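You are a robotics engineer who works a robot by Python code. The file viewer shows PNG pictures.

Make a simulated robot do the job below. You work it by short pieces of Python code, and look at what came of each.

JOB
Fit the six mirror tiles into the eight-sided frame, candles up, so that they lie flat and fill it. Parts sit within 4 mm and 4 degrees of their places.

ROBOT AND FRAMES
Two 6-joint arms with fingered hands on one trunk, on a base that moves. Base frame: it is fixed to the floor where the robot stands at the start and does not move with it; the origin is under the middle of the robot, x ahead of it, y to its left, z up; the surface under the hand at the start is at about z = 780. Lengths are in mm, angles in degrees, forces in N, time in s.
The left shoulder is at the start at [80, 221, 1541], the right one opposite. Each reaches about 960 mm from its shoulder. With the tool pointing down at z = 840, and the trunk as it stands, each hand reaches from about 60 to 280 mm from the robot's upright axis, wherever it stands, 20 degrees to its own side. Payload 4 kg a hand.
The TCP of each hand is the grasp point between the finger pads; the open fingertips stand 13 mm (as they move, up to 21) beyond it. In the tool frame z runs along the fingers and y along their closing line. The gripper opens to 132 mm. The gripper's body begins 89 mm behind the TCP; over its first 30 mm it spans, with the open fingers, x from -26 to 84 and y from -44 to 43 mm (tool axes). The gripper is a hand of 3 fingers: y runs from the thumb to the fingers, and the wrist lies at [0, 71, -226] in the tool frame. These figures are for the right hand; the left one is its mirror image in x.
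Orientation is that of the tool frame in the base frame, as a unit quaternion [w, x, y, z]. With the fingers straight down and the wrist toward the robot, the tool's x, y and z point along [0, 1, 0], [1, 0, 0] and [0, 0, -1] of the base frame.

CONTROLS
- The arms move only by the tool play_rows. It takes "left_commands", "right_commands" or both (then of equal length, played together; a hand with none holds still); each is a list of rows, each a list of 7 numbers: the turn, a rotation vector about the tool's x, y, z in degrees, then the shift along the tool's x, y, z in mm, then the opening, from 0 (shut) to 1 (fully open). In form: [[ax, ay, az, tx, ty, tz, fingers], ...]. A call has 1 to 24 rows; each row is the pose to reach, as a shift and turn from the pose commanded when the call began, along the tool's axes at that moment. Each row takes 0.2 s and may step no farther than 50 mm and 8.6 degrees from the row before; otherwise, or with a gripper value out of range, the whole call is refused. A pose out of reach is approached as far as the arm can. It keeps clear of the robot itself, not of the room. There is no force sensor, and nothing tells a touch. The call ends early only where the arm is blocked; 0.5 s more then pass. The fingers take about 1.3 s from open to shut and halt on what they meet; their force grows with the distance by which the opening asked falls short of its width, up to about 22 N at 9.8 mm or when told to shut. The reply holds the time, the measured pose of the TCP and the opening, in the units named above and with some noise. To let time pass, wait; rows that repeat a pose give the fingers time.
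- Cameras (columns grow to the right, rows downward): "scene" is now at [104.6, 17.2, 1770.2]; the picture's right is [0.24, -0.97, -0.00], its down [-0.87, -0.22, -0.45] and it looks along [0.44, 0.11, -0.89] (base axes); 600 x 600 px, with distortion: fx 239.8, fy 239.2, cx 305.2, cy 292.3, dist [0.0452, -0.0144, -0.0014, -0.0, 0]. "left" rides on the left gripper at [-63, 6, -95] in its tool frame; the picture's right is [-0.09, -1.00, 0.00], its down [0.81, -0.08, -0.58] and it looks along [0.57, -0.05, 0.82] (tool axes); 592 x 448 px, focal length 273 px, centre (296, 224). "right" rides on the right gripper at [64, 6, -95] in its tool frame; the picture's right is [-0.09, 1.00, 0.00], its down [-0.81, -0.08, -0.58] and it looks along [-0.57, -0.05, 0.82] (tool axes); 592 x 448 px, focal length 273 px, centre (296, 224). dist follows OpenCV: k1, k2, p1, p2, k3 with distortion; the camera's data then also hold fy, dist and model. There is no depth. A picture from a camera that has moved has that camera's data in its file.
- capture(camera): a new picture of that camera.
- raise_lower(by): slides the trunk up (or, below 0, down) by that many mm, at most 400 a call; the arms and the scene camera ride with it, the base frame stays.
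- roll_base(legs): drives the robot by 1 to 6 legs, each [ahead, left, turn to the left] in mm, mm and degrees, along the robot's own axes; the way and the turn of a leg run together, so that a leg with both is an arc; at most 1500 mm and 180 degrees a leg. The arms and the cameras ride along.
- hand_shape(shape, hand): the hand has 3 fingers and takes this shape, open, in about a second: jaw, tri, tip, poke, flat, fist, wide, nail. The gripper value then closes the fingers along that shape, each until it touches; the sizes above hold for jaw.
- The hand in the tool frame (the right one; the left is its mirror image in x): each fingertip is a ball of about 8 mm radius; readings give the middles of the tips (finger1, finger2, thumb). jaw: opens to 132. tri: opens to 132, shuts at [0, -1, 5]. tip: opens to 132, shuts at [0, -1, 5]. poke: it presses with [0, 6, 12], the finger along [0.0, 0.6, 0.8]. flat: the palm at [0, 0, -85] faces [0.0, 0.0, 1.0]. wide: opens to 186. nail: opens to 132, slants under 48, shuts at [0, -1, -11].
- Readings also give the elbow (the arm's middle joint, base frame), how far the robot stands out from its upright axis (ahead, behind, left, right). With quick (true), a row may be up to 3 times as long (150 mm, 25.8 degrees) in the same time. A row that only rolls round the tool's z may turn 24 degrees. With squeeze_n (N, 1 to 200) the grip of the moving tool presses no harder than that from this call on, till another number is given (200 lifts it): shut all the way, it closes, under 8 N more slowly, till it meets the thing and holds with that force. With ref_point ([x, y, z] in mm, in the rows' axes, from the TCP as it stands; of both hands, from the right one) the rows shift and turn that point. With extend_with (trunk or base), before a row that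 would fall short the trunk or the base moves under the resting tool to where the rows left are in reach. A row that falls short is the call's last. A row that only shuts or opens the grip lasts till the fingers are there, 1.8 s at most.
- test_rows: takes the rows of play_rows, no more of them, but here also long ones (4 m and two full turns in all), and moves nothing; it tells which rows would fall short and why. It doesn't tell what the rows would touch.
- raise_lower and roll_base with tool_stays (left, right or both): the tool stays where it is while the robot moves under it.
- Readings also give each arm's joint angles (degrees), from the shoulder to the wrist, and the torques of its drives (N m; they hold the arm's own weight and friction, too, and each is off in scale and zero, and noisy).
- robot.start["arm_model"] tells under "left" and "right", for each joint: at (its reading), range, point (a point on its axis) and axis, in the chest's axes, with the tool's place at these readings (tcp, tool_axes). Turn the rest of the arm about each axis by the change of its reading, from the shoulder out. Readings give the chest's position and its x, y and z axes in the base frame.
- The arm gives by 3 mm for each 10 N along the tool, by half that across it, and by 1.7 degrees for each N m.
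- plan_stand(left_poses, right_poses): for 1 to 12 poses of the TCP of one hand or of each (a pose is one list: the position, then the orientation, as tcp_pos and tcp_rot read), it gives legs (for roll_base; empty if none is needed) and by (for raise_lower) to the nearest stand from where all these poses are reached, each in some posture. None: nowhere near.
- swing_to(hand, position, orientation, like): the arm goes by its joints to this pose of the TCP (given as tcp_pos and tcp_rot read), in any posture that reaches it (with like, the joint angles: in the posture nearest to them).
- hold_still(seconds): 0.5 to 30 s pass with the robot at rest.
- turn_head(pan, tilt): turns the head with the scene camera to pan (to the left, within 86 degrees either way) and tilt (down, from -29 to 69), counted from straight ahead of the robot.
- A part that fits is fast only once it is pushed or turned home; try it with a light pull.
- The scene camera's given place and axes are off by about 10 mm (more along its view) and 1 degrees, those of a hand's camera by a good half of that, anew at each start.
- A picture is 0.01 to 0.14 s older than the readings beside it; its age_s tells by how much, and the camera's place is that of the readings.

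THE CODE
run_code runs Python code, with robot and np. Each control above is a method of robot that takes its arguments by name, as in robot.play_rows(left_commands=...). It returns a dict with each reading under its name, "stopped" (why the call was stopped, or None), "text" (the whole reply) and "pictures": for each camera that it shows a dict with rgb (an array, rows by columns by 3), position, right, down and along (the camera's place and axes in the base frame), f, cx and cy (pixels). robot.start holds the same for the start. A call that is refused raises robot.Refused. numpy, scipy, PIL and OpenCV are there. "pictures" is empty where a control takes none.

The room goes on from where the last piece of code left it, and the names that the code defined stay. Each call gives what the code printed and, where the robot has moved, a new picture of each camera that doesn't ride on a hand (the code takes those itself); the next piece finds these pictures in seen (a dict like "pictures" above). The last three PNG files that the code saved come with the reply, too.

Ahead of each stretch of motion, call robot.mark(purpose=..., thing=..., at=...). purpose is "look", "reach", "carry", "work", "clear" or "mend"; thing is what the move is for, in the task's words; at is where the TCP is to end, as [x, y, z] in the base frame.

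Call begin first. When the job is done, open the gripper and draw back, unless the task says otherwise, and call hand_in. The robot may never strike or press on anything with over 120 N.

Request:
begin()

```text
The code runs in /workdir/runs/start0.
clock: 0.0
left_tcp_pos: [728.6, 220.3, 1011.0]
left_tcp_rot: [0.175, 0.686, 0.685, 0.174]
left_gripper_width: 131.9
left_shape: jaw
left_fingertips: [[-11.9, 73.8, 4.9], [12.6, 73.6, 4.9], [-0.8, -75.5, 4.1]]
left_joint angles: [0.0, 36.6, 0.0, 56.8, 0.0, -104.6, -0.1]
left_joint torques: [-0.91, 20.54, -0.37, 7.49, -0.01, -0.13, -0.05]
left_elbow: [335.3, 220.7, 1262.7]
right_tcp_pos: [653.8, -170.1, 991.8]
right_tcp_rot: [-0.001, 0.707, 0.707, 0.0]
right_gripper_width: 131.8
right_shape: jaw
right_fingertips: [[12.1, 73.6, 5.2], [-11.9, 74.1, 4.1], [-0.4, -75.1, 4.1]]
right_joint angles: [-4.4, 51.9, 0.0, 24.3, 3.1, -115.9, 4.7]
right_joint torques: [-0.43, 21.55, 0.25, 5.23, 0.12, -0.49, 0.08]
right_elbow: [398.6, -197.6, 1341.1]
trunk travel left (down, up): [-793.0, 47.0]
robot x, y, heading: [-2.3, 1.1, 0.2]
stands out: [807.0, 290.0, 293.0, 298.0]
chest position: [5.3, 0.3, 1541.0]
chest axes: [[1.0, 0.0, -0.0038], [0.0, 1.0, -0.0002], [0.0038, 0.0002, 1.0]]
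head pan, tilt: [14.0, 63.1]
at 0 s; pictures: scene
```

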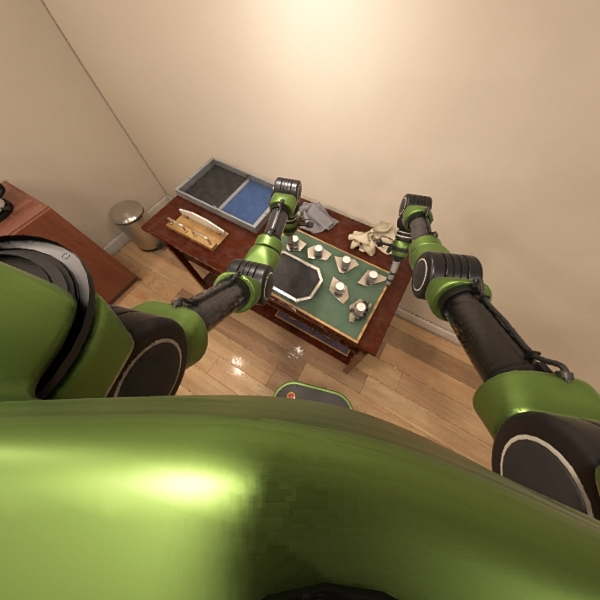

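```python
from PIL import Image
import cv2, json
print(robot.start.keys())
print(robot.start['arm_model'])
pics={}
for c in ['scene','left','right']:
    r=robot.capture(camera=c)
    p=r['pictures'][c]; pics[c]=p
    print(c,{k:v for k,v in p.items() if k!='rgb'})
s=pics['scene']['rgb']
Image.fromarray(s[200:360,250:420]).resize((170*6,160*6),Image.LANCZOS).save('s.png')
for c in ['left','right']:
    Image.fromarray(pics[c]['rgb']).resize((592*2,448*2),Image.LANCZOS).save(c+'.png')
```

```text
dict_keys(['stopped', 'text', 'clock', 'left_tcp_pos', 'left_tcp_rot', 'left_gripper_width', 'left_shape', 'left_fingertips', 'left_joint angles', 'left_joint torques', 'left_elbow', 'right_tcp_pos', 'right_tcp_rot', 'right_gripper_width', 'right_shape', 'right_fingertips', 'right_joint angles', 'right_joint torques', 'right_elbow', 'trunk travel left (down, up)', 'robot x, y, heading', 'stands out', 'chest position', 'chest axes', 'head pan, tilt', 'pictures', 'arm_model'])
{'left': {'at': [-0.01, 36.6, 0.0, 56.79, -0.02, -104.59, -0.07], 'range': [[-107.0, 107.0], [-66.0, 124.0], [0.0, 0.0], [2.0, 147.0], [-164.0, 164.0], [-115.0, 115.0], [-172.0, 172.0]], 'point': [[73.7, 220.6, 104.1], [74.1, 220.6, 0.5], [141.5, 220.6, -89.6], [329.2, 220.6, -277.0], [440.8, 220.6, -308.0], [672.9, 220.6, -293.3], [659.6, 220.6, -362.0]], 'axis': [[-0.0038, -0.0002, 1.0], [-0.0001, -1.0, -0.0002], [0.0, 0.0, 0.0], [-0.0001, -1.0, -0.0002], [-0.998, 0.0001, -0.063], [-0.0001, -1.0, -0.0006], [0.1904, -0.0006, 0.9817]], 'slides': [False, False, False, False, False, False, False], 'tcp': [720.5, 220.6, -524.9], 'tool_axes': [[0.0013, 1.0, 0.0003], [0.8744, -0.0013, 0.4852], [0.4852, -0.0003, -0.8744]]}, 'right': {'at': [-4.39, 51.93, 0.0, 24.25, 3.12, -115.94, 4.73], 'range': [[-107.0, 107.0],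 [-66.0, 124.0], [0.0, 0.0], [2.0, 147.0], [-164.0, 164.0], [-115.0, 115.0], [-172.0, 172.0]], 'point': [[73.7, -221.1, 104.0], [74.1, -221.1, 0.4], [162.6, -214.3, -68.6], [392.5, -196.7, -199.7], [489.7, -189.2, -262.3], [715.1, -171.9, -317.0], [670.4, -171.9, -370.9]], 'axis': [[0.0038, 0.0002, -1.0], [0.0765, -0.9971, 0.0001], [0.0, 0.0, 0.0], [0.0765, -0.9971, 0.0001], [0.9691, 0.0743, -0.235], [0.0636, -0.9966, -0.0528], [-0.6381, 0.0, -0.7699]], 'slides': [False, False, False, False, False, False, False], 'tcp': [645.8, -171.9, -543.0], 'tool_axes': [[-0.0001, 1.0, 0.0001], [1.0, 0.0001, 0.006], [0.006, 0.0001, -1.0]]}}
scene {'position': array([ 104.6,   17.2, 1770.2]), 'right': array([ 2.421e-01, -9.703e-01, -8.000e-04]), 'down': array([-0.8669, -0.2159, -0.4494]), 'along': array([ 0.4358,  0.1095, -0.8933]), 'f': 239.8, 'cx': 305.2, 'cy': 292.3, 'fy': 239.2, 'dist': array([ 0.0452, -0.0144, -0.0014, -0.    ,  0.    ]), 'model': 'radial', 'age_s': 0.05}
left {'position': array([ 689. ,  156.7, 1095.5]), 'right': array([-0.8745, -0.0909, -0.4765]), 'down': array([-0.3406,  0.8145,  0.4697]), 'along': array([ 0.3454,  0.573 , -0.7433]), 'f': 273.3, 'cx': 296.0, 'cy': 224.0, 'age_s': 0.029}
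right {'position': array([ 659.3, -108.5, 1087.2]), 'right': array([ 0.9957, -0.0929, -0.0013]), 'down': array([-0.0751, -0.8138,  0.5762]), 'along': array([-0.0546, -0.5736, -0.8174]), 'f': 273.3, 'cx': 296.0, 'cy': 224.0, 'age_s': 0.022}
at 0 s; pictures: s.png, left.png, right.png
```

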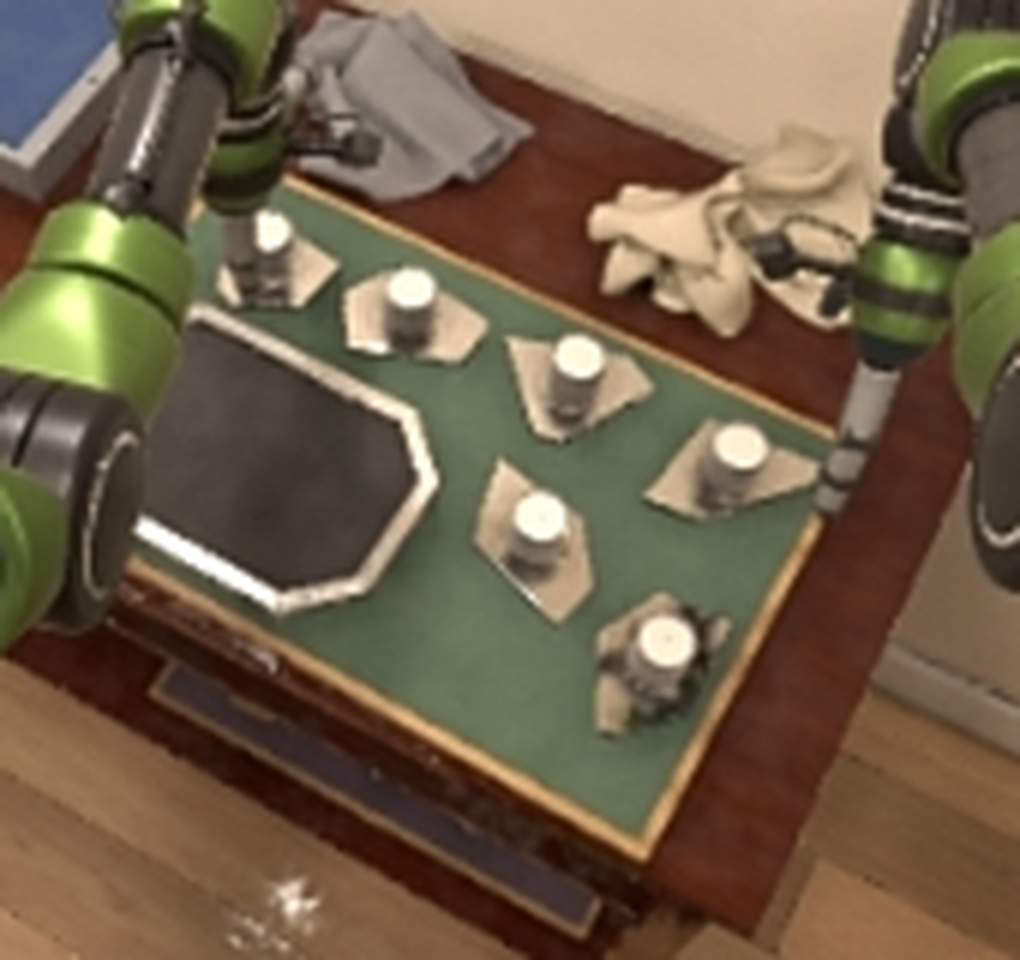

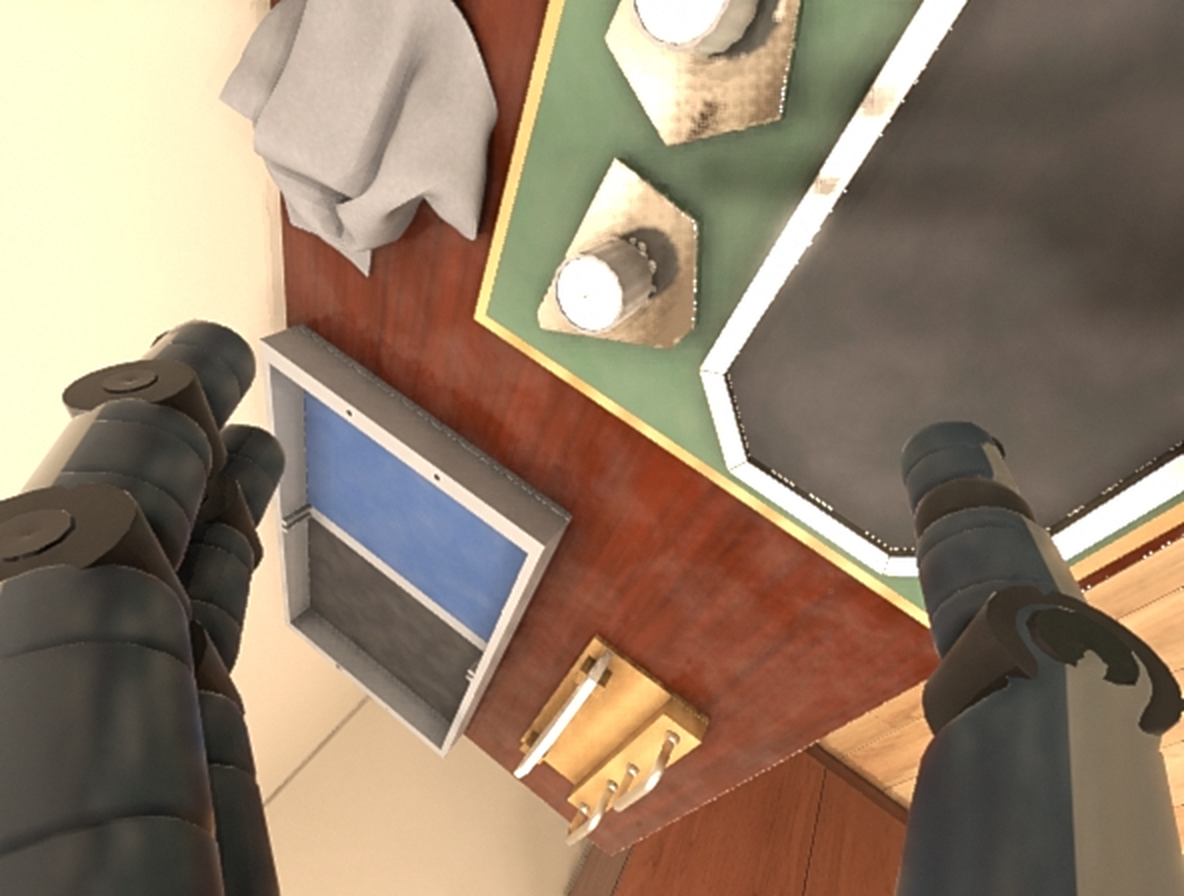

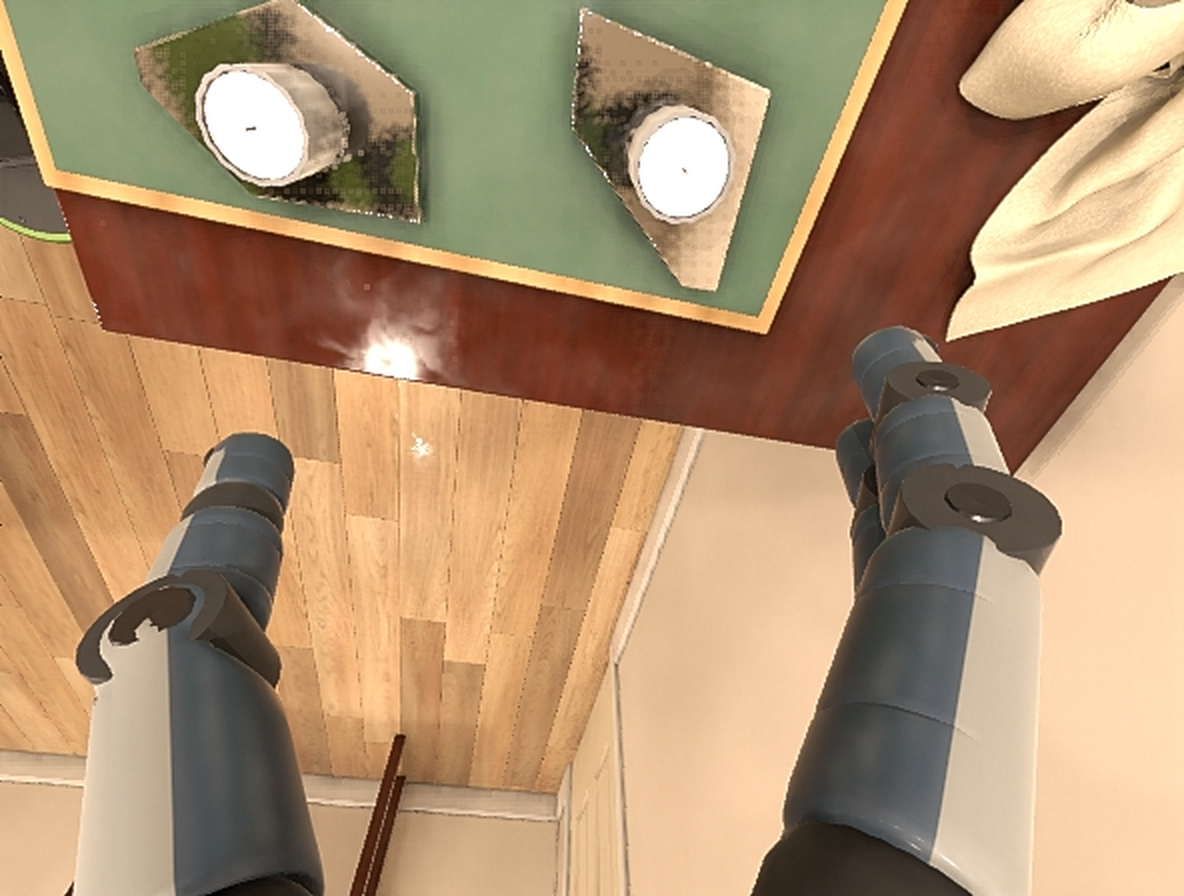

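```python
from scipy.spatial.transform import Rotation as Rot
import pickle
def proj(p,P):
    P=np.asarray(P,float); d=P-p['position']
    x=d@p['right']; y=d@p['down']; z=d@p['along']
    x=x/z; y=y/z
    if 'dist' in p and p['dist'] is not None:
        k1,k2,p1,p2,k3=p['dist']; r2=x*x+y*y; g=1+k1*r2+k2*r2*r2+k3*r2**3
        x,y=x*g+2*p1*x*y+p2*(r2+2*x*x), y*g+p1*(r2+2*y*y)+2*p2*x*y
    return np.stack([p['f']*x+p['cx'],p.get('fy',p['f'])*y+p['cy']],-1)
def ray(p,uv):
    uv=np.asarray(uv,float)
    x=(uv[...,0]-p['cx'])/p['f']; y=(uv[...,1]-p['cy'])/p.get('fy',p['f'])
    if 'dist' in p and p['dist'] is not None:
        k1,k2,p1,p2,k3=p['dist']; xd,yd=x.copy(),y.copy()
        for _ in range(20):
            r2=x*x+y*y; g=1+k1*r2+k2*r2*r2+k3*r2**3
            x=(xd-(2*p1*x*y+p2*(r2+2*x*x)))/g; y=(yd-(p1*(r2+2*y*y)+2*p2*x*y))/g
    return x[...,None]*p['right']+y[...,None]*p['down']+p['along']
def bp(p,uv,z):
    d=ray(p,uv); t=(z-p['position'][2])/d[...,2]
    return p['position']+d*t[...,None]
def ortho(p,z,x0,x1,y0,y1,s=2,grid=50):
    # up = +x, left = +y
    xs=x1-np.arange(int((x1-x0)*s))/s; ys=y1-np.arange(int((y1-y0)*s))/s
    X,Y=np.meshgrid(xs,ys,indexing='ij')
    P=np.stack([X,Y,np.full_like(X,z)],-1)
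    uv=proj(p,P).astype(np.float32)
    uv[((P-p['position'])@p['along'])<=0]=-100
    im=cv2.remap(p['rgb'],uv[...,0],uv[...,1],cv2.INTER_CUBIC)
    if grid:
        ov=im.copy()
        for x in range(int(np.ceil(x0/grid))*grid,int(x1)+1,grid):
            r=int(round((x1-x)*s)); cv2.line(ov,(0,r),(im.shape[1],r),(0,255,255),1); cv2.putText(im,str(x),(2,r-2),0,0.45,(255,255,0),1);cv2.putText(ov,str(x),(2,r-2),0,0.45,(255,255,0),1)
        for y in range(int(np.ceil(y0/grid))*grid,int(y1)+1,grid):
            c=int(round((y1-y)*s)); cv2.line(ov,(c,0),(c,im.shape[0]),(0,255,255),1); cv2.putText(im,str(y),(c+2,12),0,0.45,(255,255,0),1);cv2.putText(ov,str(y),(c+2,12),0,0.45,(255,255,0),1)
        im=cv2.addWeighted(im,0.75,ov,0.25,0)
    return im
def sv(n,im): Image.fromarray(im).save(n)
for c in pics: sv('o_'+c+'.png',ortho(pics[c],780,350,900,-200,400,2))
pickle.dump(pics,open('pics0.pkl','wb'))
```

```text
at 0 s; pictures: o_scene.png, o_left.png, o_right.png
```

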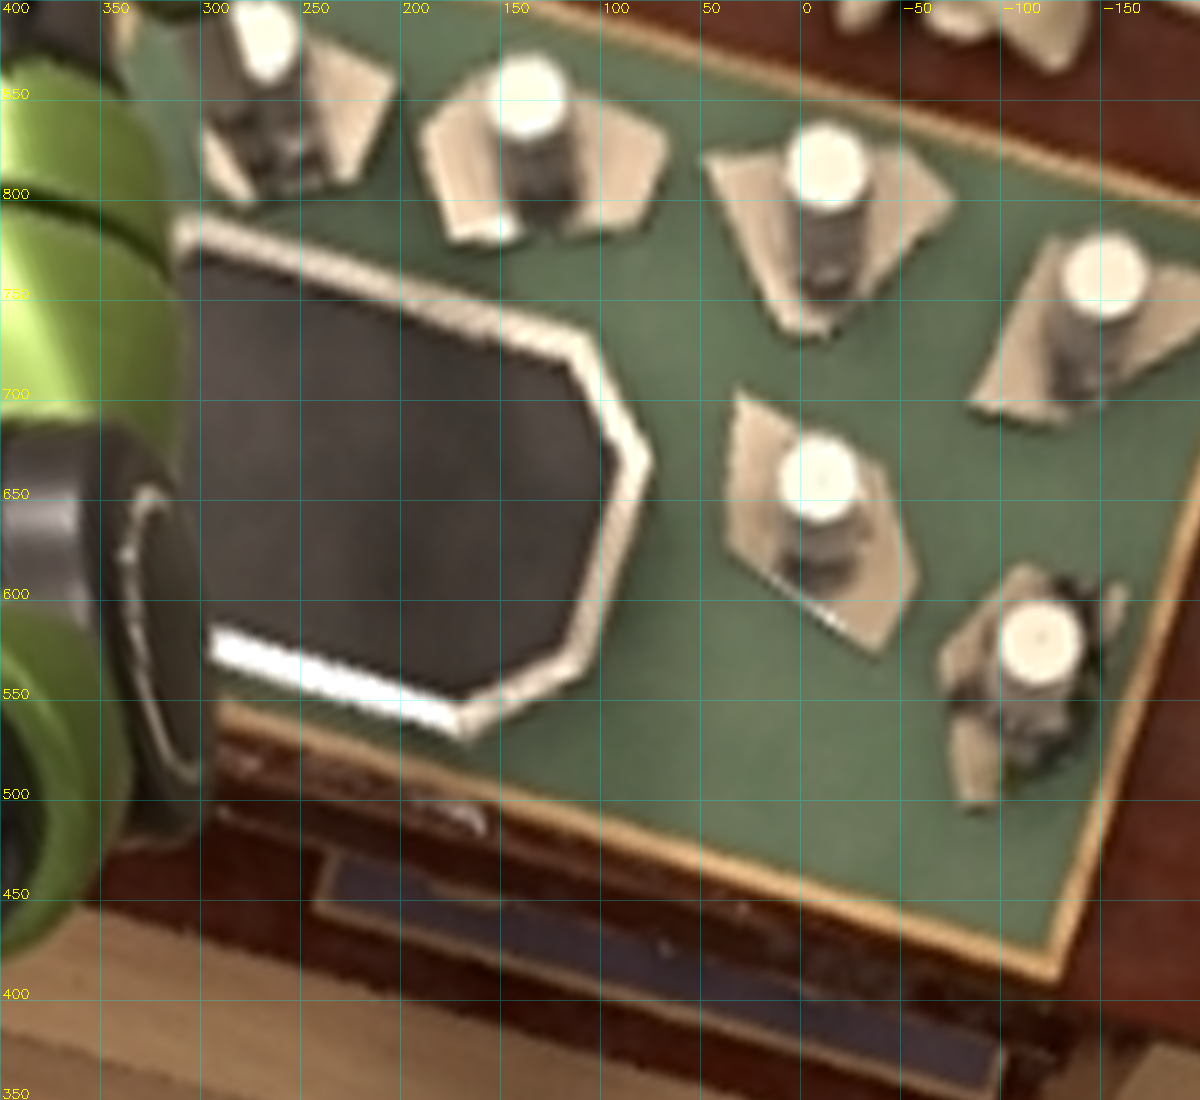

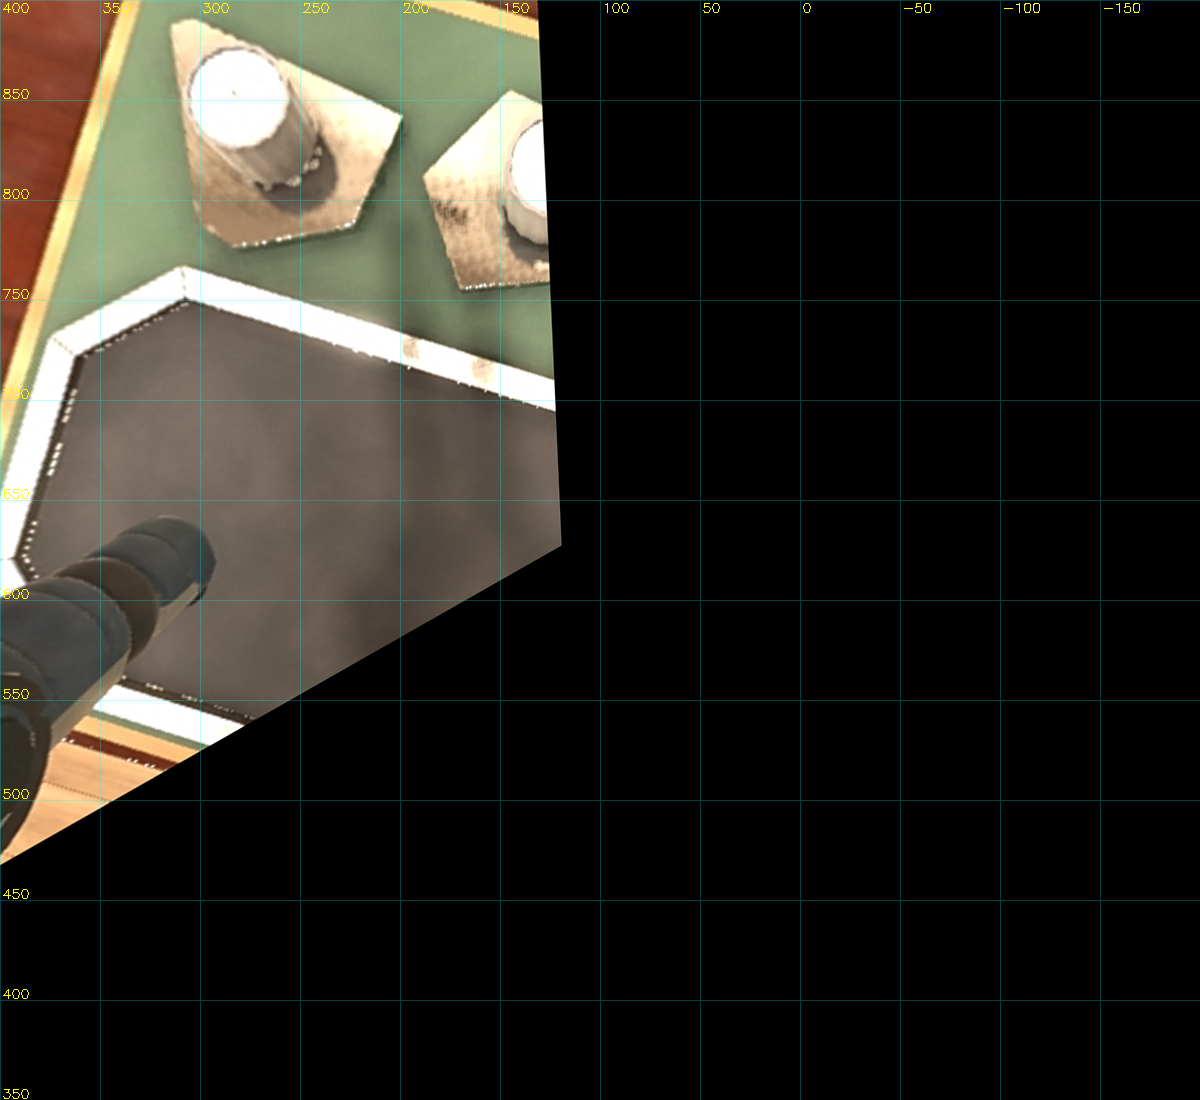

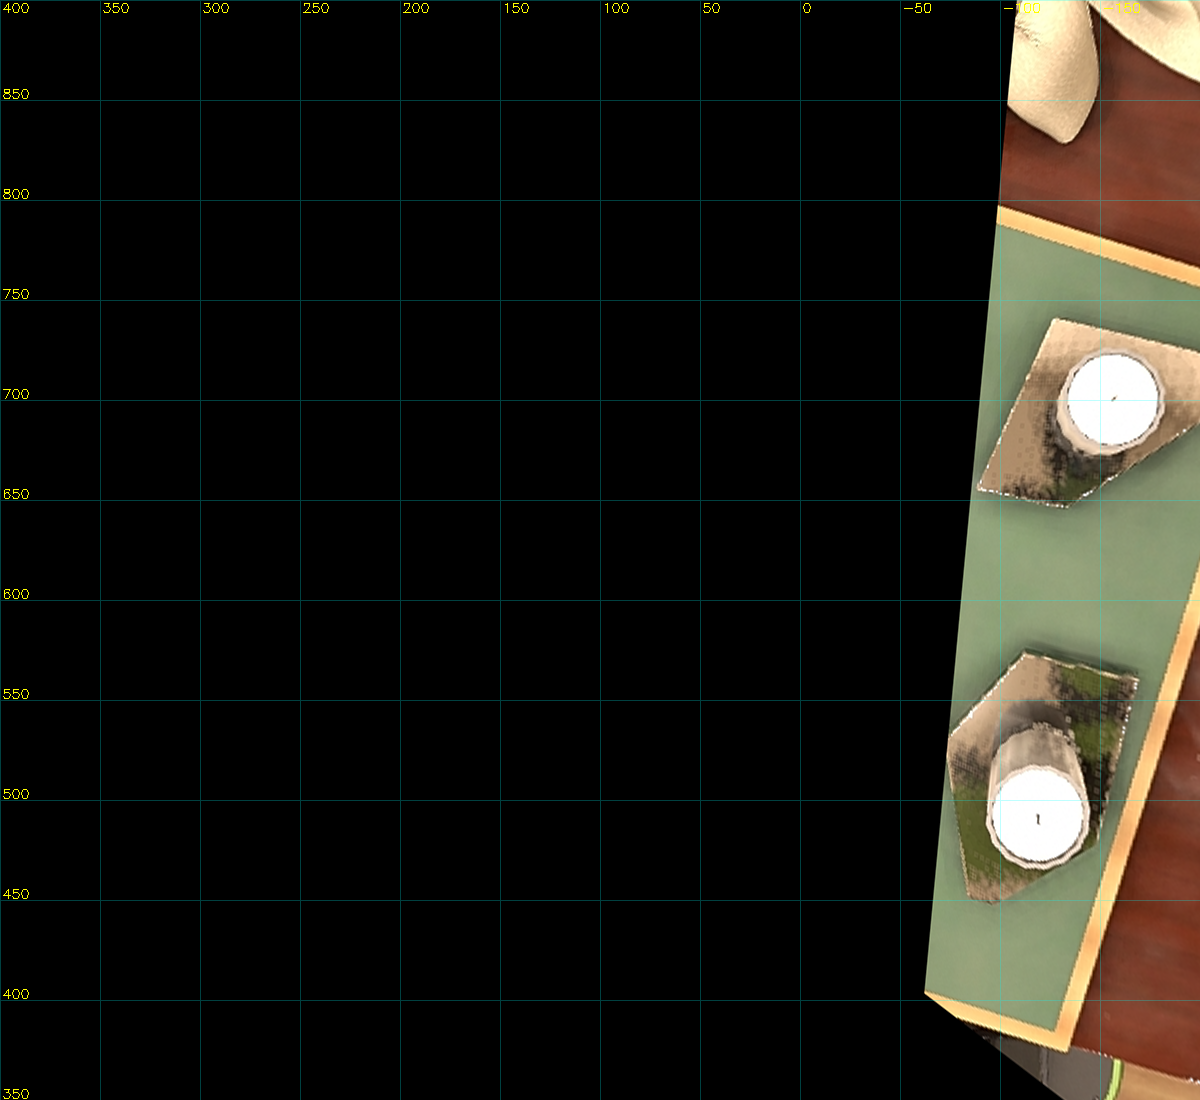

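```python
from scipy.optimize import least_squares
AM=robot.start['arm_model']
def fk(hand,q):
    m=AM[hand]; R=np.eye(3); t=np.zeros(3); pts=[]
    for i in range(7):
        a=np.array(m['axis'][i]); p=np.array(m['point'][i])
        pts.append(R@p+t)
        if np.linalg.norm(a)<0.5: continue
        Ri=Rot.from_rotvec(a/np.linalg.norm(a)*np.radians(q[i]-m['at'][i])).as_matrix()
        t=R@(p-Ri@p)+t; R=R@Ri
    return R@np.array(m['tcp'])+t, R@np.array(m['tool_axes']).T, np.array(pts)
def Rdown(yaw):  # yaw=0: tool y along +x
    return Rot.from_euler('z',yaw,degrees=True).as_matrix()@np.array([[0,1,0],[1,0,0],[0,0,-1.]]).T
IDX=[0,1,3,4,5,6]
def ik(hand,P,R,q0):
    rg=np.array(AM[hand]['range'])[IDX]
    def f(v):
        q=np.zeros(7); q[IDX]=v
        p,r,_=fk(hand,q)
        return np.r_[p-P,Rot.from_matrix(r@R.T).as_rotvec()*300]
    v0=np.clip(np.array(q0,float)[IDX],rg[:,0]+.1,rg[:,1]-.1)
    s=least_squares(f,v0,bounds=(rg[:,0],rg[:,1]),max_nfev=40,xtol=1e-5,ftol=1e-5)
    q=np.zeros(7); q[IDX]=s.x
    return q,np.linalg.norm(s.fun)
np.set_printoptions(precision=1,suppress=True,linewidth=160)
for hz in [1350,1250,1150]:
  for P in [(450,-100),(650,-100),(600,150)]:
    print('chest',hz,P)
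    for sgn in (1,-1):
      q=[0,20,0,60,0,-100,0]
      for yaw in range(0,211*sgn,30*sgn):
        q,e=ik('right',np.array([P[0],P[1],815-hz]),Rdown(yaw),q)
        print('   ',yaw,q[IDX],round(e,1))
```

```text
13.7 -115.    23.9] 124.2
    30 [ -18.     4.2   88.9   -9.3 -115.   -16.3] 128.8
    60 [ -20.5    4.5   93.6  -28.6 -115.   -51.9] 88.8
    90 [ -26.     5.2   99.2  -40.  -115.   -79.3] 20.7
    120 [ -28.2    1.4  105.5  -40.9 -101.9 -102.4] 0.0
    150 [ -26.5   -3.9  111.2  -32.5  -83.8 -126.9] 0.0
    180 [ -21.7   -7.4  114.7  -14.6  -70.2 -158. ] 0.0
    210 [ -27.9  -10.1  115.6   -9.3  -64.5 -172. ] 73.6
    0 [ -17.6    4.2   89.6   13.7 -115.    23.9] 124.2
    -30 [ -14.3    4.7   94.6   31.5 -115.    57.8] 77.2
    -60 [  -8.6    5.3  100.3   41.5 -115.    84. ] 5.7
    -90 [ -7.7   0.3 106.7  40.1 -98.3 106.9] 0.0
    -120 [-10.   -4.7 112.1  30.  -80.6 132.2] 0.0
    -150 [-15.3  -7.7 115.   10.1 -68.8 164.9] 0.0
    -180 [ -5.  -11.3 115.8  10.9 -62.9 172. ] 96.2
    -210 [ 11.4 -22.4 117.7  22.2 -48.6 172. ] 205.5
chest 1350 (650, -100)
    0 [ -10.6   58.8   12.1    7.3 -109.9   10.7] 4.8
    30 [ -13.8   58.7   12.1  -10.9 -109.1  -16.2] 3.5
    60 [-16.6  63.    2.  -26.3 -96.7 -39. ] 7.2
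    90 [-18.6  62.1   2.  -37.8 -84.7 -61. ] 29.4
    120 [-19.1  61.3   2.  -43.8 -68.9 -82.8] 56.5
    150 [ -17.6   60.7    2.   -40.7  -50.6 -109.7] 82.0
    180 [ -13.8   60.5    2.   -17.1  -34.9 -154.7] 97.6
    210 [ -17.9   59.     2.   -15.3  -29.7 -172. ] 131.7
    0 [ -10.6   58.8   12.1    7.3 -109.9   10.7] 4.8
    -30 [ -7.7  63.1   2.   23.4 -98.6  34.2] 3.6
    -60 [ -5.5  62.3   2.   35.9 -87.6  56.5] 24.2
    -90 [ -4.7  61.4   2.   43.2 -72.5  78.1] 50.7
    -120 [ -5.7  60.8   2.   42.5 -54.5 103.2] 77.2
    -150 [ -9.   60.6   2.   24.6 -37.3 142.9] 95.6
    -180 [ -7.4  59.7   2.   12.4 -31.1 172. ] 117.2
    -210 [ -1.1  54.6   2.   29.4 -20.  172. ] 199.8
chest 1350 (600, 150)
    0 [ -32.    60.    12.1   20.6 -102.4   30.8] 37.1
    30 [ -34.8   60.3   12.1    3.3 -107.2    4.7] 45.3
    60 [ -37.6   60.2   12.1  -14.7 -104.9  -22. ] 41.2
    90 [-40.   59.5  12.1 -29.6 -96.  -46.6] 25.8
    120 [-41.4  58.7  12.1 -39.3 -82.3 -69.1] 2.0
    150 [-41.4  62.6   2.  -44.4 -61.4 -87.8] 22.7
    180 [ -39.5   62.1    2.   -38.3  -43.1 -117. ] 46.0
    210 [ -36.    61.9    2.    -7.9  -30.2 -168.4] 57.4
    0 [ -32.    60.    12.1   20.6 -102.4   30.8] 37.1
    -30 [-29.9  59.2  12.1  33.8 -91.7  54.6] 18.3
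    -60 [-28.9  63.1   2.   42.5 -72.6  73. ] 5.0
    -90 [-29.6  62.4   2.   44.2 -55.1  96.6] 31.5
    -120 [-32.1  61.9   2.   31.6 -37.2 131.3] 51.7
    -150 [-32.7  61.5   2.    9.6 -29.  172. ] 67.9
    -180 [-26.5  57.6   2.   25.7 -20.3 172. ] 160.6
    -210 [-41.4  62.6   2.  135.6  61.4  92.2] 22.7
chest 1250 (450, -100)
    0 [ -19.2   -3.9  110.    16.  -115.    29.2] 187.7
    30 [ -16.8   -4.6  110.   -10.9 -115.   -20. ] 193.1
    60 [ -18.4    0.   110.5  -32.5 -115.   -61.2] 147.7
    90 [ -23.9    4.3  112.5  -43.6 -115.   -90.4] 74.8
    120 [ -28.2    6.4  117.1  -44.6 -114.1 -114.3] 0.0
    150 [ -26.5    1.5  123.1  -32.7  -98.4 -136.2] 0.0
    180 [ -21.7   -1.9  126.9  -13.7  -87.3 -162.4] 0.0
    210 [ -27.4   -4.9  128.2   -6.9  -82.2 -172. ] 82.9
    0 [ -19.2   -3.9  110.    16.  -115.    29.2] 187.7
    -30 [ -16.4    1.   110.7   35.6 -115.    67.6] 134.9
    -60 [ -10.8    4.9  113.2   44.7 -115.    95.2] 59.4
    -90 [  -7.6    5.4  118.3   43.  -110.9  118.4] 0.0
    -120 [-10.    0.6 124.   29.7 -95.7 140.8] 0.0
    -150 [-15.3  -2.2 127.2   9.5 -86.2 168. ] 0.0
    -180 [ -5.7  -6.1 128.7   7.7 -80.9 172. ] 106.6
    -210 [ 13.4 -22.  133.7  19.5 -63.5 172. ] 222.3
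chest 1250 (650, -100)
    0 [ -10.6   71.1    2.     7.5 -115.    11.2] 21.9
    30 [ -13.8   71.1    2.   -11.2 -114.5  -17.1] 23.1
    60 [ -16.6   70.7    2.   -27.2 -107.   -43.5] 36.8
    90 [-18.6  70.2   2.  -37.6 -94.5 -67.2] 60.0
    120 [-19.   69.7   2.  -41.2 -78.7 -90.6] 88.2
    150 [ -17.5   69.6    2.   -35.2  -61.6 -118.6] 114.6
    180 [ -13.8   69.8    2.   -13.1  -48.4 -159.7] 130.6
    210 [ -18.4   68.5    2.   -13.2  -44.4 -172. ] 165.6
    0 [ -10.6   71.1    2.     7.5 -115.    11.2] 21.9
    -30 [  -7.7   70.8    2.    24.3 -109.    38.2] 33.0
    -60 [ -5.5  70.3   2.   36.  -97.4  62.4] 54.5
    -90 [ -4.7  69.8   2.   41.2 -82.2  85.5] 82.2
    -120 [ -5.7  69.6   2.   37.6 -65.1 112. ] 109.6
    -150 [ -9.   69.8   2.   19.4 -50.3 149.7] 128.5
    -180 [ -7.   69.    2.   10.9 -45.4 172. ] 151.0
    -210 [  0.3  65.    2.   24.  -37.5 172. ] 237.6
chest 1250 (600, 150)
    0 [ -31.9   67.4   12.1   21.7 -112.5   34.3] 9.6
    30 [ -34.7   69.8    7.5    3.5 -115.     5.1] 18.7
    60 [ -37.6   67.6   11.9  -15.6 -115.   -24.5] 14.0
    90 [ -40.1   71.9    2.   -29.9 -100.8  -48.6] 0.1
    120 [-41.5  71.3   2.  -39.1 -87.2 -71.8] 25.0
    150 [-41.5  70.8   2.  -41.1 -70.8 -95.5] 53.2
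    180 [ -39.6   70.7    2.   -32.2  -53.8 -125.7] 77.5
    210 [ -36.    70.7    2.    -5.9  -43.1 -170.8] 89.4
    0 [ -31.9   67.4   12.1   21.7 -112.5   34.3] 9.6
    -30 [-29.8  71.7   2.   34.1 -96.5  56.8] 7.9
    -60 [-28.8  71.1   2.   40.9 -81.7  79.8] 34.7
    -90 [-29.5  70.7   2.   39.8 -64.7 104.8] 62.5
    -120 [-32.   70.7   2.   25.5 -48.7 139.4] 83.5
    -150 [-32.3  70.3   2.    8.8 -42.1 172. ] 99.7
    -180 [-25.5  67.1   2.   21.6 -35.4 172. ] 191.9
    -210 [-23.1  56.9   2.   47.1  -9.7 172. ] 293.4
chest 1150 (450, -100)
    0 [ -20.6   -8.9  125.7   18.7 -115.    34.5] 245.5
    30 [ -15.7  -10.3  126.1  -12.7 -115.   -23.8] 251.5
    60 [ -17.3   -1.   123.5  -38.2 -115.   -71. ] 201.9
    90 [ -23.4    6.5  122.7  -49.8 -115.  -101.8] 125.5
    120 [ -27.2   10.2  125.7  -48.3 -115.  -125. ] 49.6
    150 [ -26.5   11.7  130.9  -35.6 -113.3 -146.6] 0.0
    180 [ -21.7    8.9  134.9  -14.2 -105.6 -166.9] 0.0
    210 [ -21.2    9.   136.     3.7 -105.5 -172. ] 87.0
    0 [ -20.6   -8.9  125.7   18.7 -115.    34.5] 245.5
    -30 [ -17.3    0.9  122.9   41.8 -115.    78.1] 188.2
    -60 [ -11.4    7.5  123.    50.5 -115.   106.6] 110.0
    -90 [  -8.3   10.8  126.6   46.9 -115.   129.3] 36.5
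    -120 [ -10.    11.   131.9   32.  -111.4  150.4] 0.0
    -150 [ -15.3    8.6  135.3    9.8 -104.8  171.2] 0.0
    -180 [ -15.7   11.1  136.1   -9.2 -108.9  172. ] 108.4
    -210 [ -23.5   17.9  136.8  -42.3 -115.   172. ] 199.0
chest 1150 (650, -100)
    0 [ -11.1   76.9    2.     8.1 -115.    13.3] 74.1
    30 [ -13.2   77.1    2.   -12.2 -115.   -20.1] 70.6
    60 [ -16.4   78.6    2.   -28.8 -115.   -48.6] 56.4
    90 [ -18.4   78.6    2.   -38.2 -103.2  -73.4] 79.7
    120 [-18.8  78.5   2.  -39.9 -87.5 -97.5] 108.2
    150 [ -17.3   78.8    2.   -31.9  -71.6 -125.5] 134.6
    180 [ -13.7   79.3    2.   -11.   -60.5 -162.9] 150.2
    210 [ -18.4   78.3    2.   -10.9  -57.4 -172. ] 187.6
    0 [ -11.1   76.9    2.     8.1 -115.    13.3] 74.1
    -30 [  -8.2   78.3    2.    25.9 -115.    43.2] 55.9
    -60 [  -5.6   78.6    2.    37.  -106.2   68.4] 74.1
    -90 [ -4.9  78.5   2.   40.3 -90.9  92.4] 102.1
    -120 [ -6.   78.7   2.   34.6 -74.8 119.1] 129.7
    -150 [ -9.2  79.2   2.   16.5 -62.  154.2] 148.3
    -180 [ -6.9  78.7   2.    9.3 -58.1 172. ] 172.4
    -210 [  0.4  75.9   2.   18.5 -52.9 172. ] 264.0
chest 1150 (600, 150)
    0 [ -32.1   79.7    2.    22.3 -115.    35.9] 10.4
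    30 [ -34.8   78.7    2.     3.7 -115.     5.7] 40.9
    60 [ -37.3   79.2    2.   -16.1 -115.   -26.1] 24.8
    90 [ -40.    79.7    2.   -31.2 -109.6  -53.4] 17.8
    120 [-41.4  79.4   2.  -39.1 -95.6 -77.8] 43.4
    150 [ -41.4   79.3    2.   -39.   -79.4 -102.3] 72.1
    180 [ -39.5   79.5    2.   -28.5  -63.8 -132.1] 96.5
    210 [ -36.    79.8    2.    -5.1  -54.8 -172. ] 108.4
    0 [ -32.1   79.7    2.    22.3 -115.    35.9] 10.4
    -30 [ -29.8   79.6    2.    35.  -105.1   62.1] 25.9
    -60 [-28.9  79.3   2.   40.2 -90.1  86.1] 53.3
    -90 [-29.5  79.4   2.   37.  -73.7 111.7] 81.5
    -120 [-32.1  79.6   2.   22.  -59.4 144.8] 102.5
    -150 [-32.1  79.4   2.    8.  -54.  172. ] 119.7
    -180 [-25.3  77.1   2.   17.3 -49.1 172. ] 215.0
    -210 [-19.3  69.9   2.   34.6 -34.4 172. ] 330.6
at 0 s; pictures: none, as the robot has not moved
```

```python
def nrm(v): v=np.array(v,float); return v/np.linalg.norm(v)
def rot(a,deg): return Rot.from_rotvec(nrm(a)*np.radians(deg)).as_matrix()
def mkarm(hand):
    q=np.zeros(7); p,R,pts=fk(hand,q)
    S,E,W=pts[1],pts[3],pts[5]
    return dict(S=S,E=E,W=W,R0=R,Wt=R.T@(W-p),p0=p)
ARM={h:mkarm(h) for h in ('left','right')}
for h in ARM: print(h,{k:np.round(v,2).tolist() for k,v in ARM[h].items()})
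def aik(hand,P,R):
    # P,R in chest frame. returns q (non flipped wrist), or None
    A=ARM[hand]; W=P+R@A['Wt']; d=W-A['S']
    u=A['E']-A['S']; v=A['W']-A['E']
    L1=np.hypot(u[0],u[2]); L2=np.hypot(v[0],v[2])
    a1=np.degrees(np.arctan2(u[0],-u[2])); a2=np.degrees(np.arctan2(v[0],-v[2]))
    az=np.degrees(np.arctan2(d[1],d[0])); r=np.hypot(d[0],d[1]); D=np.hypot(r,d[2])
    c=(D*D-L1*L1-L2*L2)/(2*L1*L2)
    if abs(c)>1: return None
    b=np.degrees(np.arccos(c))
    th=np.degrees(np.arctan2(r,-d[2]))-np.degrees(np.arctan2(L2*np.sin(np.radians(b)),L1+L2*np.cos(np.radians(b))))
    q=np.zeros(7); q[0]=az if hand=='left' else -az; q[1]=th-a1; q[3]=th+b-a2-q[1]
    Ra=rot([0,0,1],az)@rot([0,-1,0],q[1]+q[3])
    M=Ra.T@R@A['R0'].T   # = Rz(q4) Ry(-q5) Rz(q6)
    e=Rot.from_matrix(M).as_euler('ZYZ',degrees=True)
    q[4],q[5],q[6]=e[0],-e[1],e[2]
    return q
for h in ARM:
    m=AM[h]; print(aik(h,np.array(m['tcp']),np.array(m['tool_axes']).T),m['at'])
    q=np.array([10,20,0,50,30,-80,60.]); p,R,_=fk(h,q); print(aik(h,p,R))
```

```text
left {'S': [74.1, 220.6, 0.5], 'E': [113.45, 220.65, -374.38], 'W': [76.85, 220.74, -716.51], 'R0': [[-0.0, 0.76, 0.65], [1.0, -0.0, 0.0], [0.0, 0.65, -0.76]], 'Wt': [0.01, 70.75, -225.61], 'p0': [168.53, 220.76, -934.46]}
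right {'S': [74.1, -221.1, 0.4], 'E': [113.48, -221.04, -374.38], 'W': [76.86, -220.91, -716.59], 'R0': [[0.0, 0.76, 0.65], [1.0, -0.0, 0.0], [0.0, 0.65, -0.76]], 'Wt': [0.01, 70.66, -225.58], 'p0': [168.57, -220.91, -934.46]}
[  -0.    36.6    0.    56.8   -0.  -104.6   -0.1] [-0.01, 36.6, 0.0, 56.79, -0.02, -104.59, -0.07]
[ 10.   20.    0.   50.   30.3 -79.9  59.9]
[  -4.4   51.9    0.    24.3   -3.1 -115.9   -4.7] [-4.39, 51.93, 0.0, 24.25, 3.12, -115.94, 4.73]
[  9.9  20.    0.   50.  -30.3 -79.9 -59.9]
at 0 s; pictures: none, as the robot has not moved
```

```python
_aik=aik
def aik(hand,P,R):
    q=_aik(hand,P,R)
    if q is not None and hand=='right': q[4]*=-1; q[6]*=-1
    return q
def margin(hand,q):
    if q is None: return -99
    rg=np.array(AM[hand]['range'])[IDX]; v=q[IDX]
    return min((v-rg[:,0]).min(),(rg[:,1]-v).min(),q[3]-14)
for hz in [1585,1541,1480,1420,1360,1300]:
    print('chest',hz)
    for r in range(100,751,50):
        s=''
        for yaw in range(-180,181,10):
            ms=[margin('right',aik('right',np.array([74+r,-221,z-hz]),Rdown(yaw))) for z in (810,880)]
            m=min(ms); s+= '#' if m>4 else ('+' if m>0 else '.')
        print('  ',r,s)
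```

```text
chest 1585
   100 .##############+++++++##############.
   150 .#############++.....++#############.
   200 .#############++.....++#############.
   250 .#############+.......+#############.
   300 .#############+.......+#############.
   350 .##############+.....+##############.
   400 .###############.....###############.
   450 .#########.................#########.
   500 .#####.........................#####.
   550 .....................................
   600 .....................................
   650 .....................................
   700 .....................................
   750 .....................................
chest 1541
   100 .###########++.........++###########.
   150 .###########+...........+###########.
   200 .###########+...........+###########.
   250 .###########+...........+###########.
   300 .###########+...........+###########.
   350 .############+.........+############.
   400 .############+.........+############.
   450 .#############++.....++#############.
   500 .#########.................#########.
   550 .#####.........................#####.
   600 .....................................
   650 .....................................
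   700 .....................................
   750 .....................................
chest 1480
   100 .#########+...............+#########.
   150 .##########...............##########.
   200 .##########...............##########.
   250 .##########...............##########.
   300 .##########+.............+##########.
   350 .##########+.............+##########.
   400 .##########+.............+##########.
   450 .###########+...........+###########.
   500 .############+.........+############.
   550 .#########+...............+#########.
   600 .#####.........................#####.
   650 .....................................
   700 .....................................
   750 .....................................
chest 1420
   100 .########...................########.
   150 .########+.................+########.
   200 .########+.................+########.
   250 .########+.................+########.
   300 .#########.................#########.
   350 .#########.................#########.
   400 .#########+...............+#########.
   450 .#########+...............+#########.
   500 .##########+.............+##########.
   550 .###########+...........+###########.
   600 .#########.................#########.
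   650 .#####.........................#####.
   700 .....................................
   750 .....................................
chest 1360
   100 .....................................
   150 .....++++....................+++.....
   200 .++++###+...................+###++++.
   250 .#######+...................+#######.
   300 .#######+...................+#######.
   350 .+######+...................+######+.
   400 .+#######...................#######+.
   450 .+#######+.................+#######+.
   500 .+########.................########+.
   550 .+########+...............+########+.
   600 .+##########+...........+##########+.
   650 .########...................########.
   700 .###.............................###.
   750 .....................................
chest 1300
   100 .....................................
   150 .....................................
   200 .....................................
   250 ....+++.......................+++....
   300 .+#####+.....................+#####+.
   350 .+#####+.....................+#####+.
   400 .+#####+.....................+#####+.
   450 .+######+...................+######+.
   500 .+######+...................+######+.
   550 .+#######+.................+#######+.
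   600 .+########+...............+########+.
   650 .+#########...............#########+.
   700 .+#####.......................#####+.
   750 .....................................
at 0 s; pictures: none, as the robot has not moved
```

```python
s=pics['scene']['rgb']
sv('s.png',np.array(Image.fromarray(s[140:440,120:440]).resize((320*4,300*4),Image.LANCZOS)))
sv('o1.png',ortho(pics['scene'],250,100,1000,-500,900,0.8,100))
sv('o2.png',ortho(pics['scene'],0,100,1200,-500,900,0.8,100))
```

```text
at 0 s; pictures: s.png, o1.png, o2.png
```

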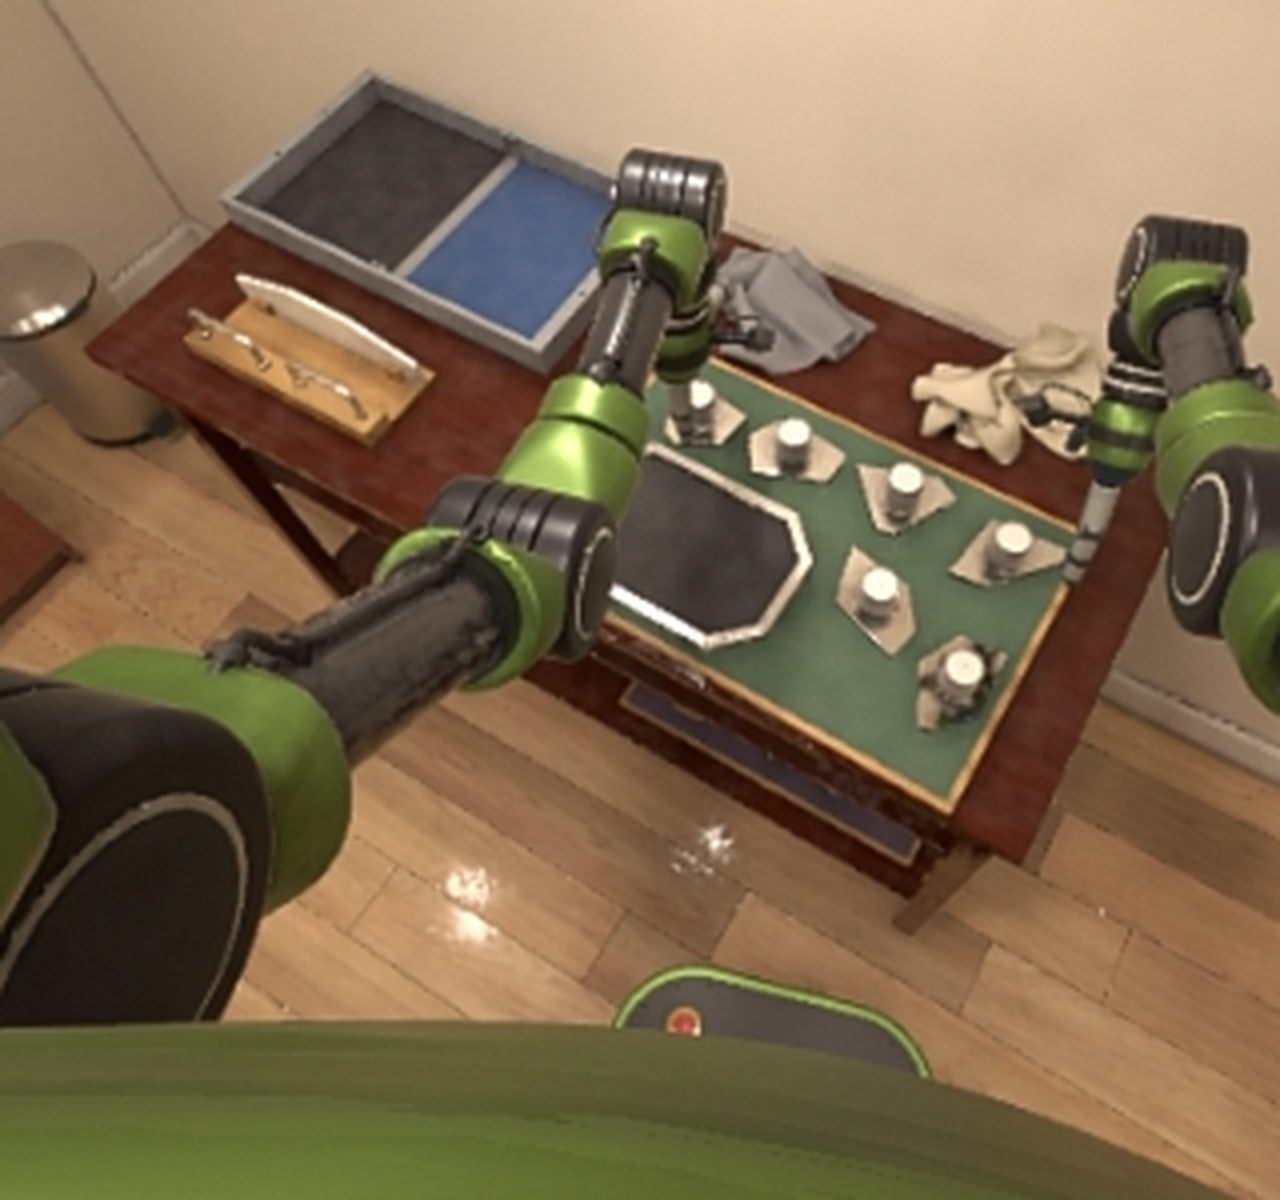

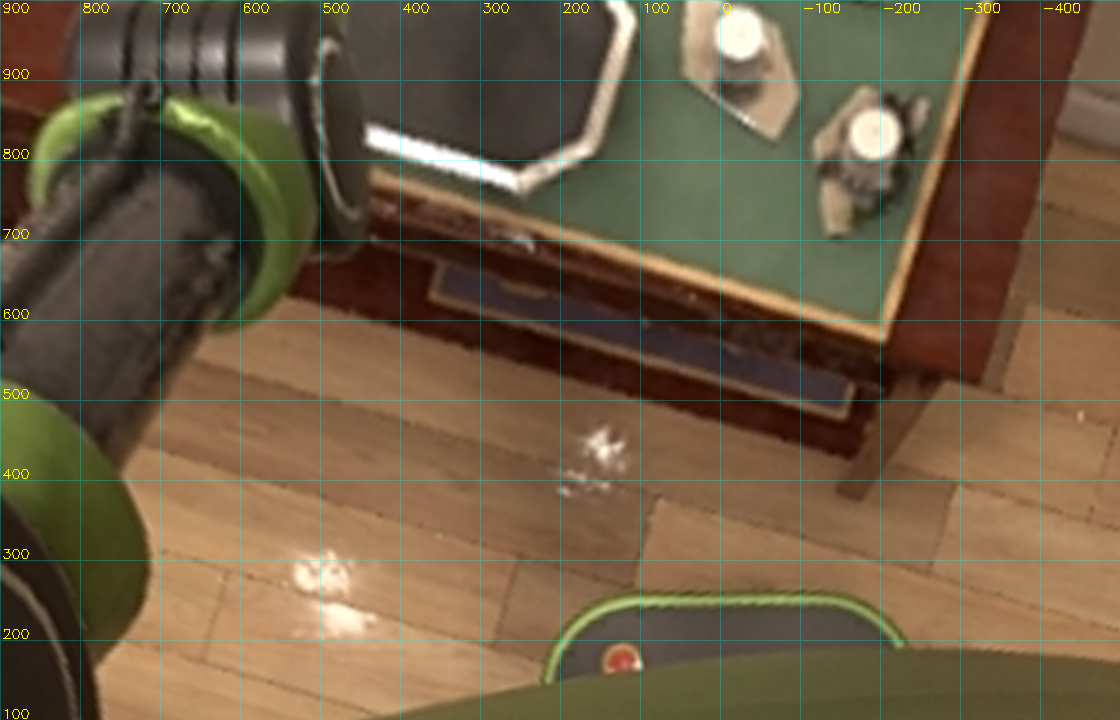

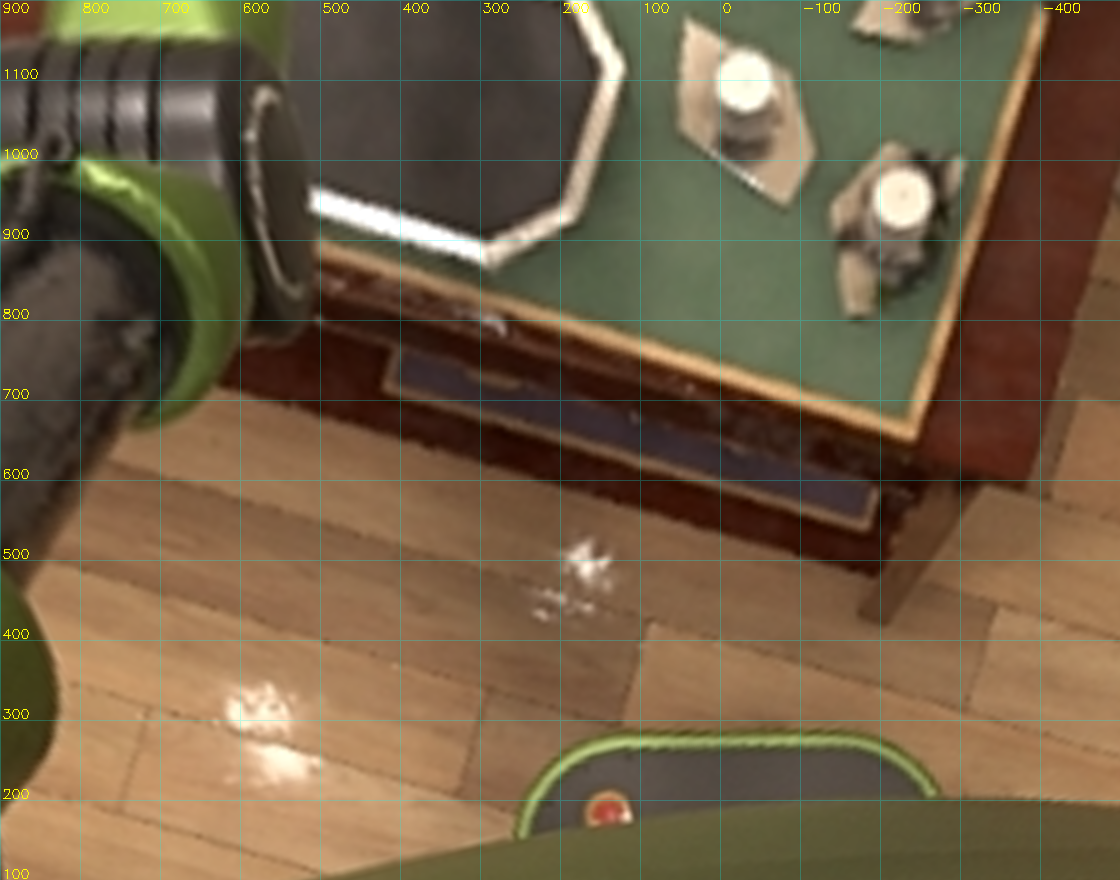

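```python
def cap(c,n=1):
    rs=[robot.capture(camera=c) for _ in range(n)]
    p=dict(rs[0]['pictures'][c])
    p['rgb']=np.mean([r['pictures'][c]['rgb'].astype(float) for r in rs],0).round().astype(np.uint8)
    p['rs']=[{k:v for k,v in r.items() if k not in('pictures','text')} for r in rs]
    p['poses']=[{k:r['pictures'][c][k] for k in('position','right','down','along')} for r in rs]
    return p
p=cap('left',6)
np.set_printoptions(precision=4,suppress=True)
for r,ps in zip(p['rs'],p['poses']): print(r.get('clock'),r.get('left_tcp_pos'),r.get('left_tcp_rot'),r.get('robot x, y, heading'),ps['position'],ps['along'])
print(p['rs'][0].keys())
L0=p; R0=cap('right',6); S0=cap('scene',6)
sv('o1.png',ortho(S0,783,550,900,-100,220,3.5))
print('wall', bp(L0,np.array([[284/2,200/2],[286/2,300/2]]),780)@np.array([.954,-.3,0]))
print('right room', bp(R0,np.array([[560/2,800/2],[20/2,765/2],[695/2,430/2],[615/2,660/2]]),0))
```

```text
None None None None [ 689.   156.7 1095.5] [ 0.3454  0.573  -0.7433]
None None None None [ 689.   156.7 1095.5] [ 0.3454  0.573  -0.7433]
None None None None [ 689.   156.7 1095.5] [ 0.3454  0.573  -0.7433]
None None None None [ 689.   156.7 1095.5] [ 0.3454  0.573  -0.7433]
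None None None None [ 689.   156.7 1095.5] [ 0.3454  0.573  -0.7433]
None None None None [ 689.   156.7 1095.5] [ 0.3454  0.573  -0.7433]
dict_keys(['stopped', 'taken'])
wall [1009.6007 1009.312 ]
right room [[  266.4448 -2769.4381     0.    ]
 [-1913.0415 -2248.1526     0.    ]
 [  835.3849  -841.8251     0.    ]
 [  582.7345 -1743.2935     0.    ]]
at 0 s; pictures: o1.png
```

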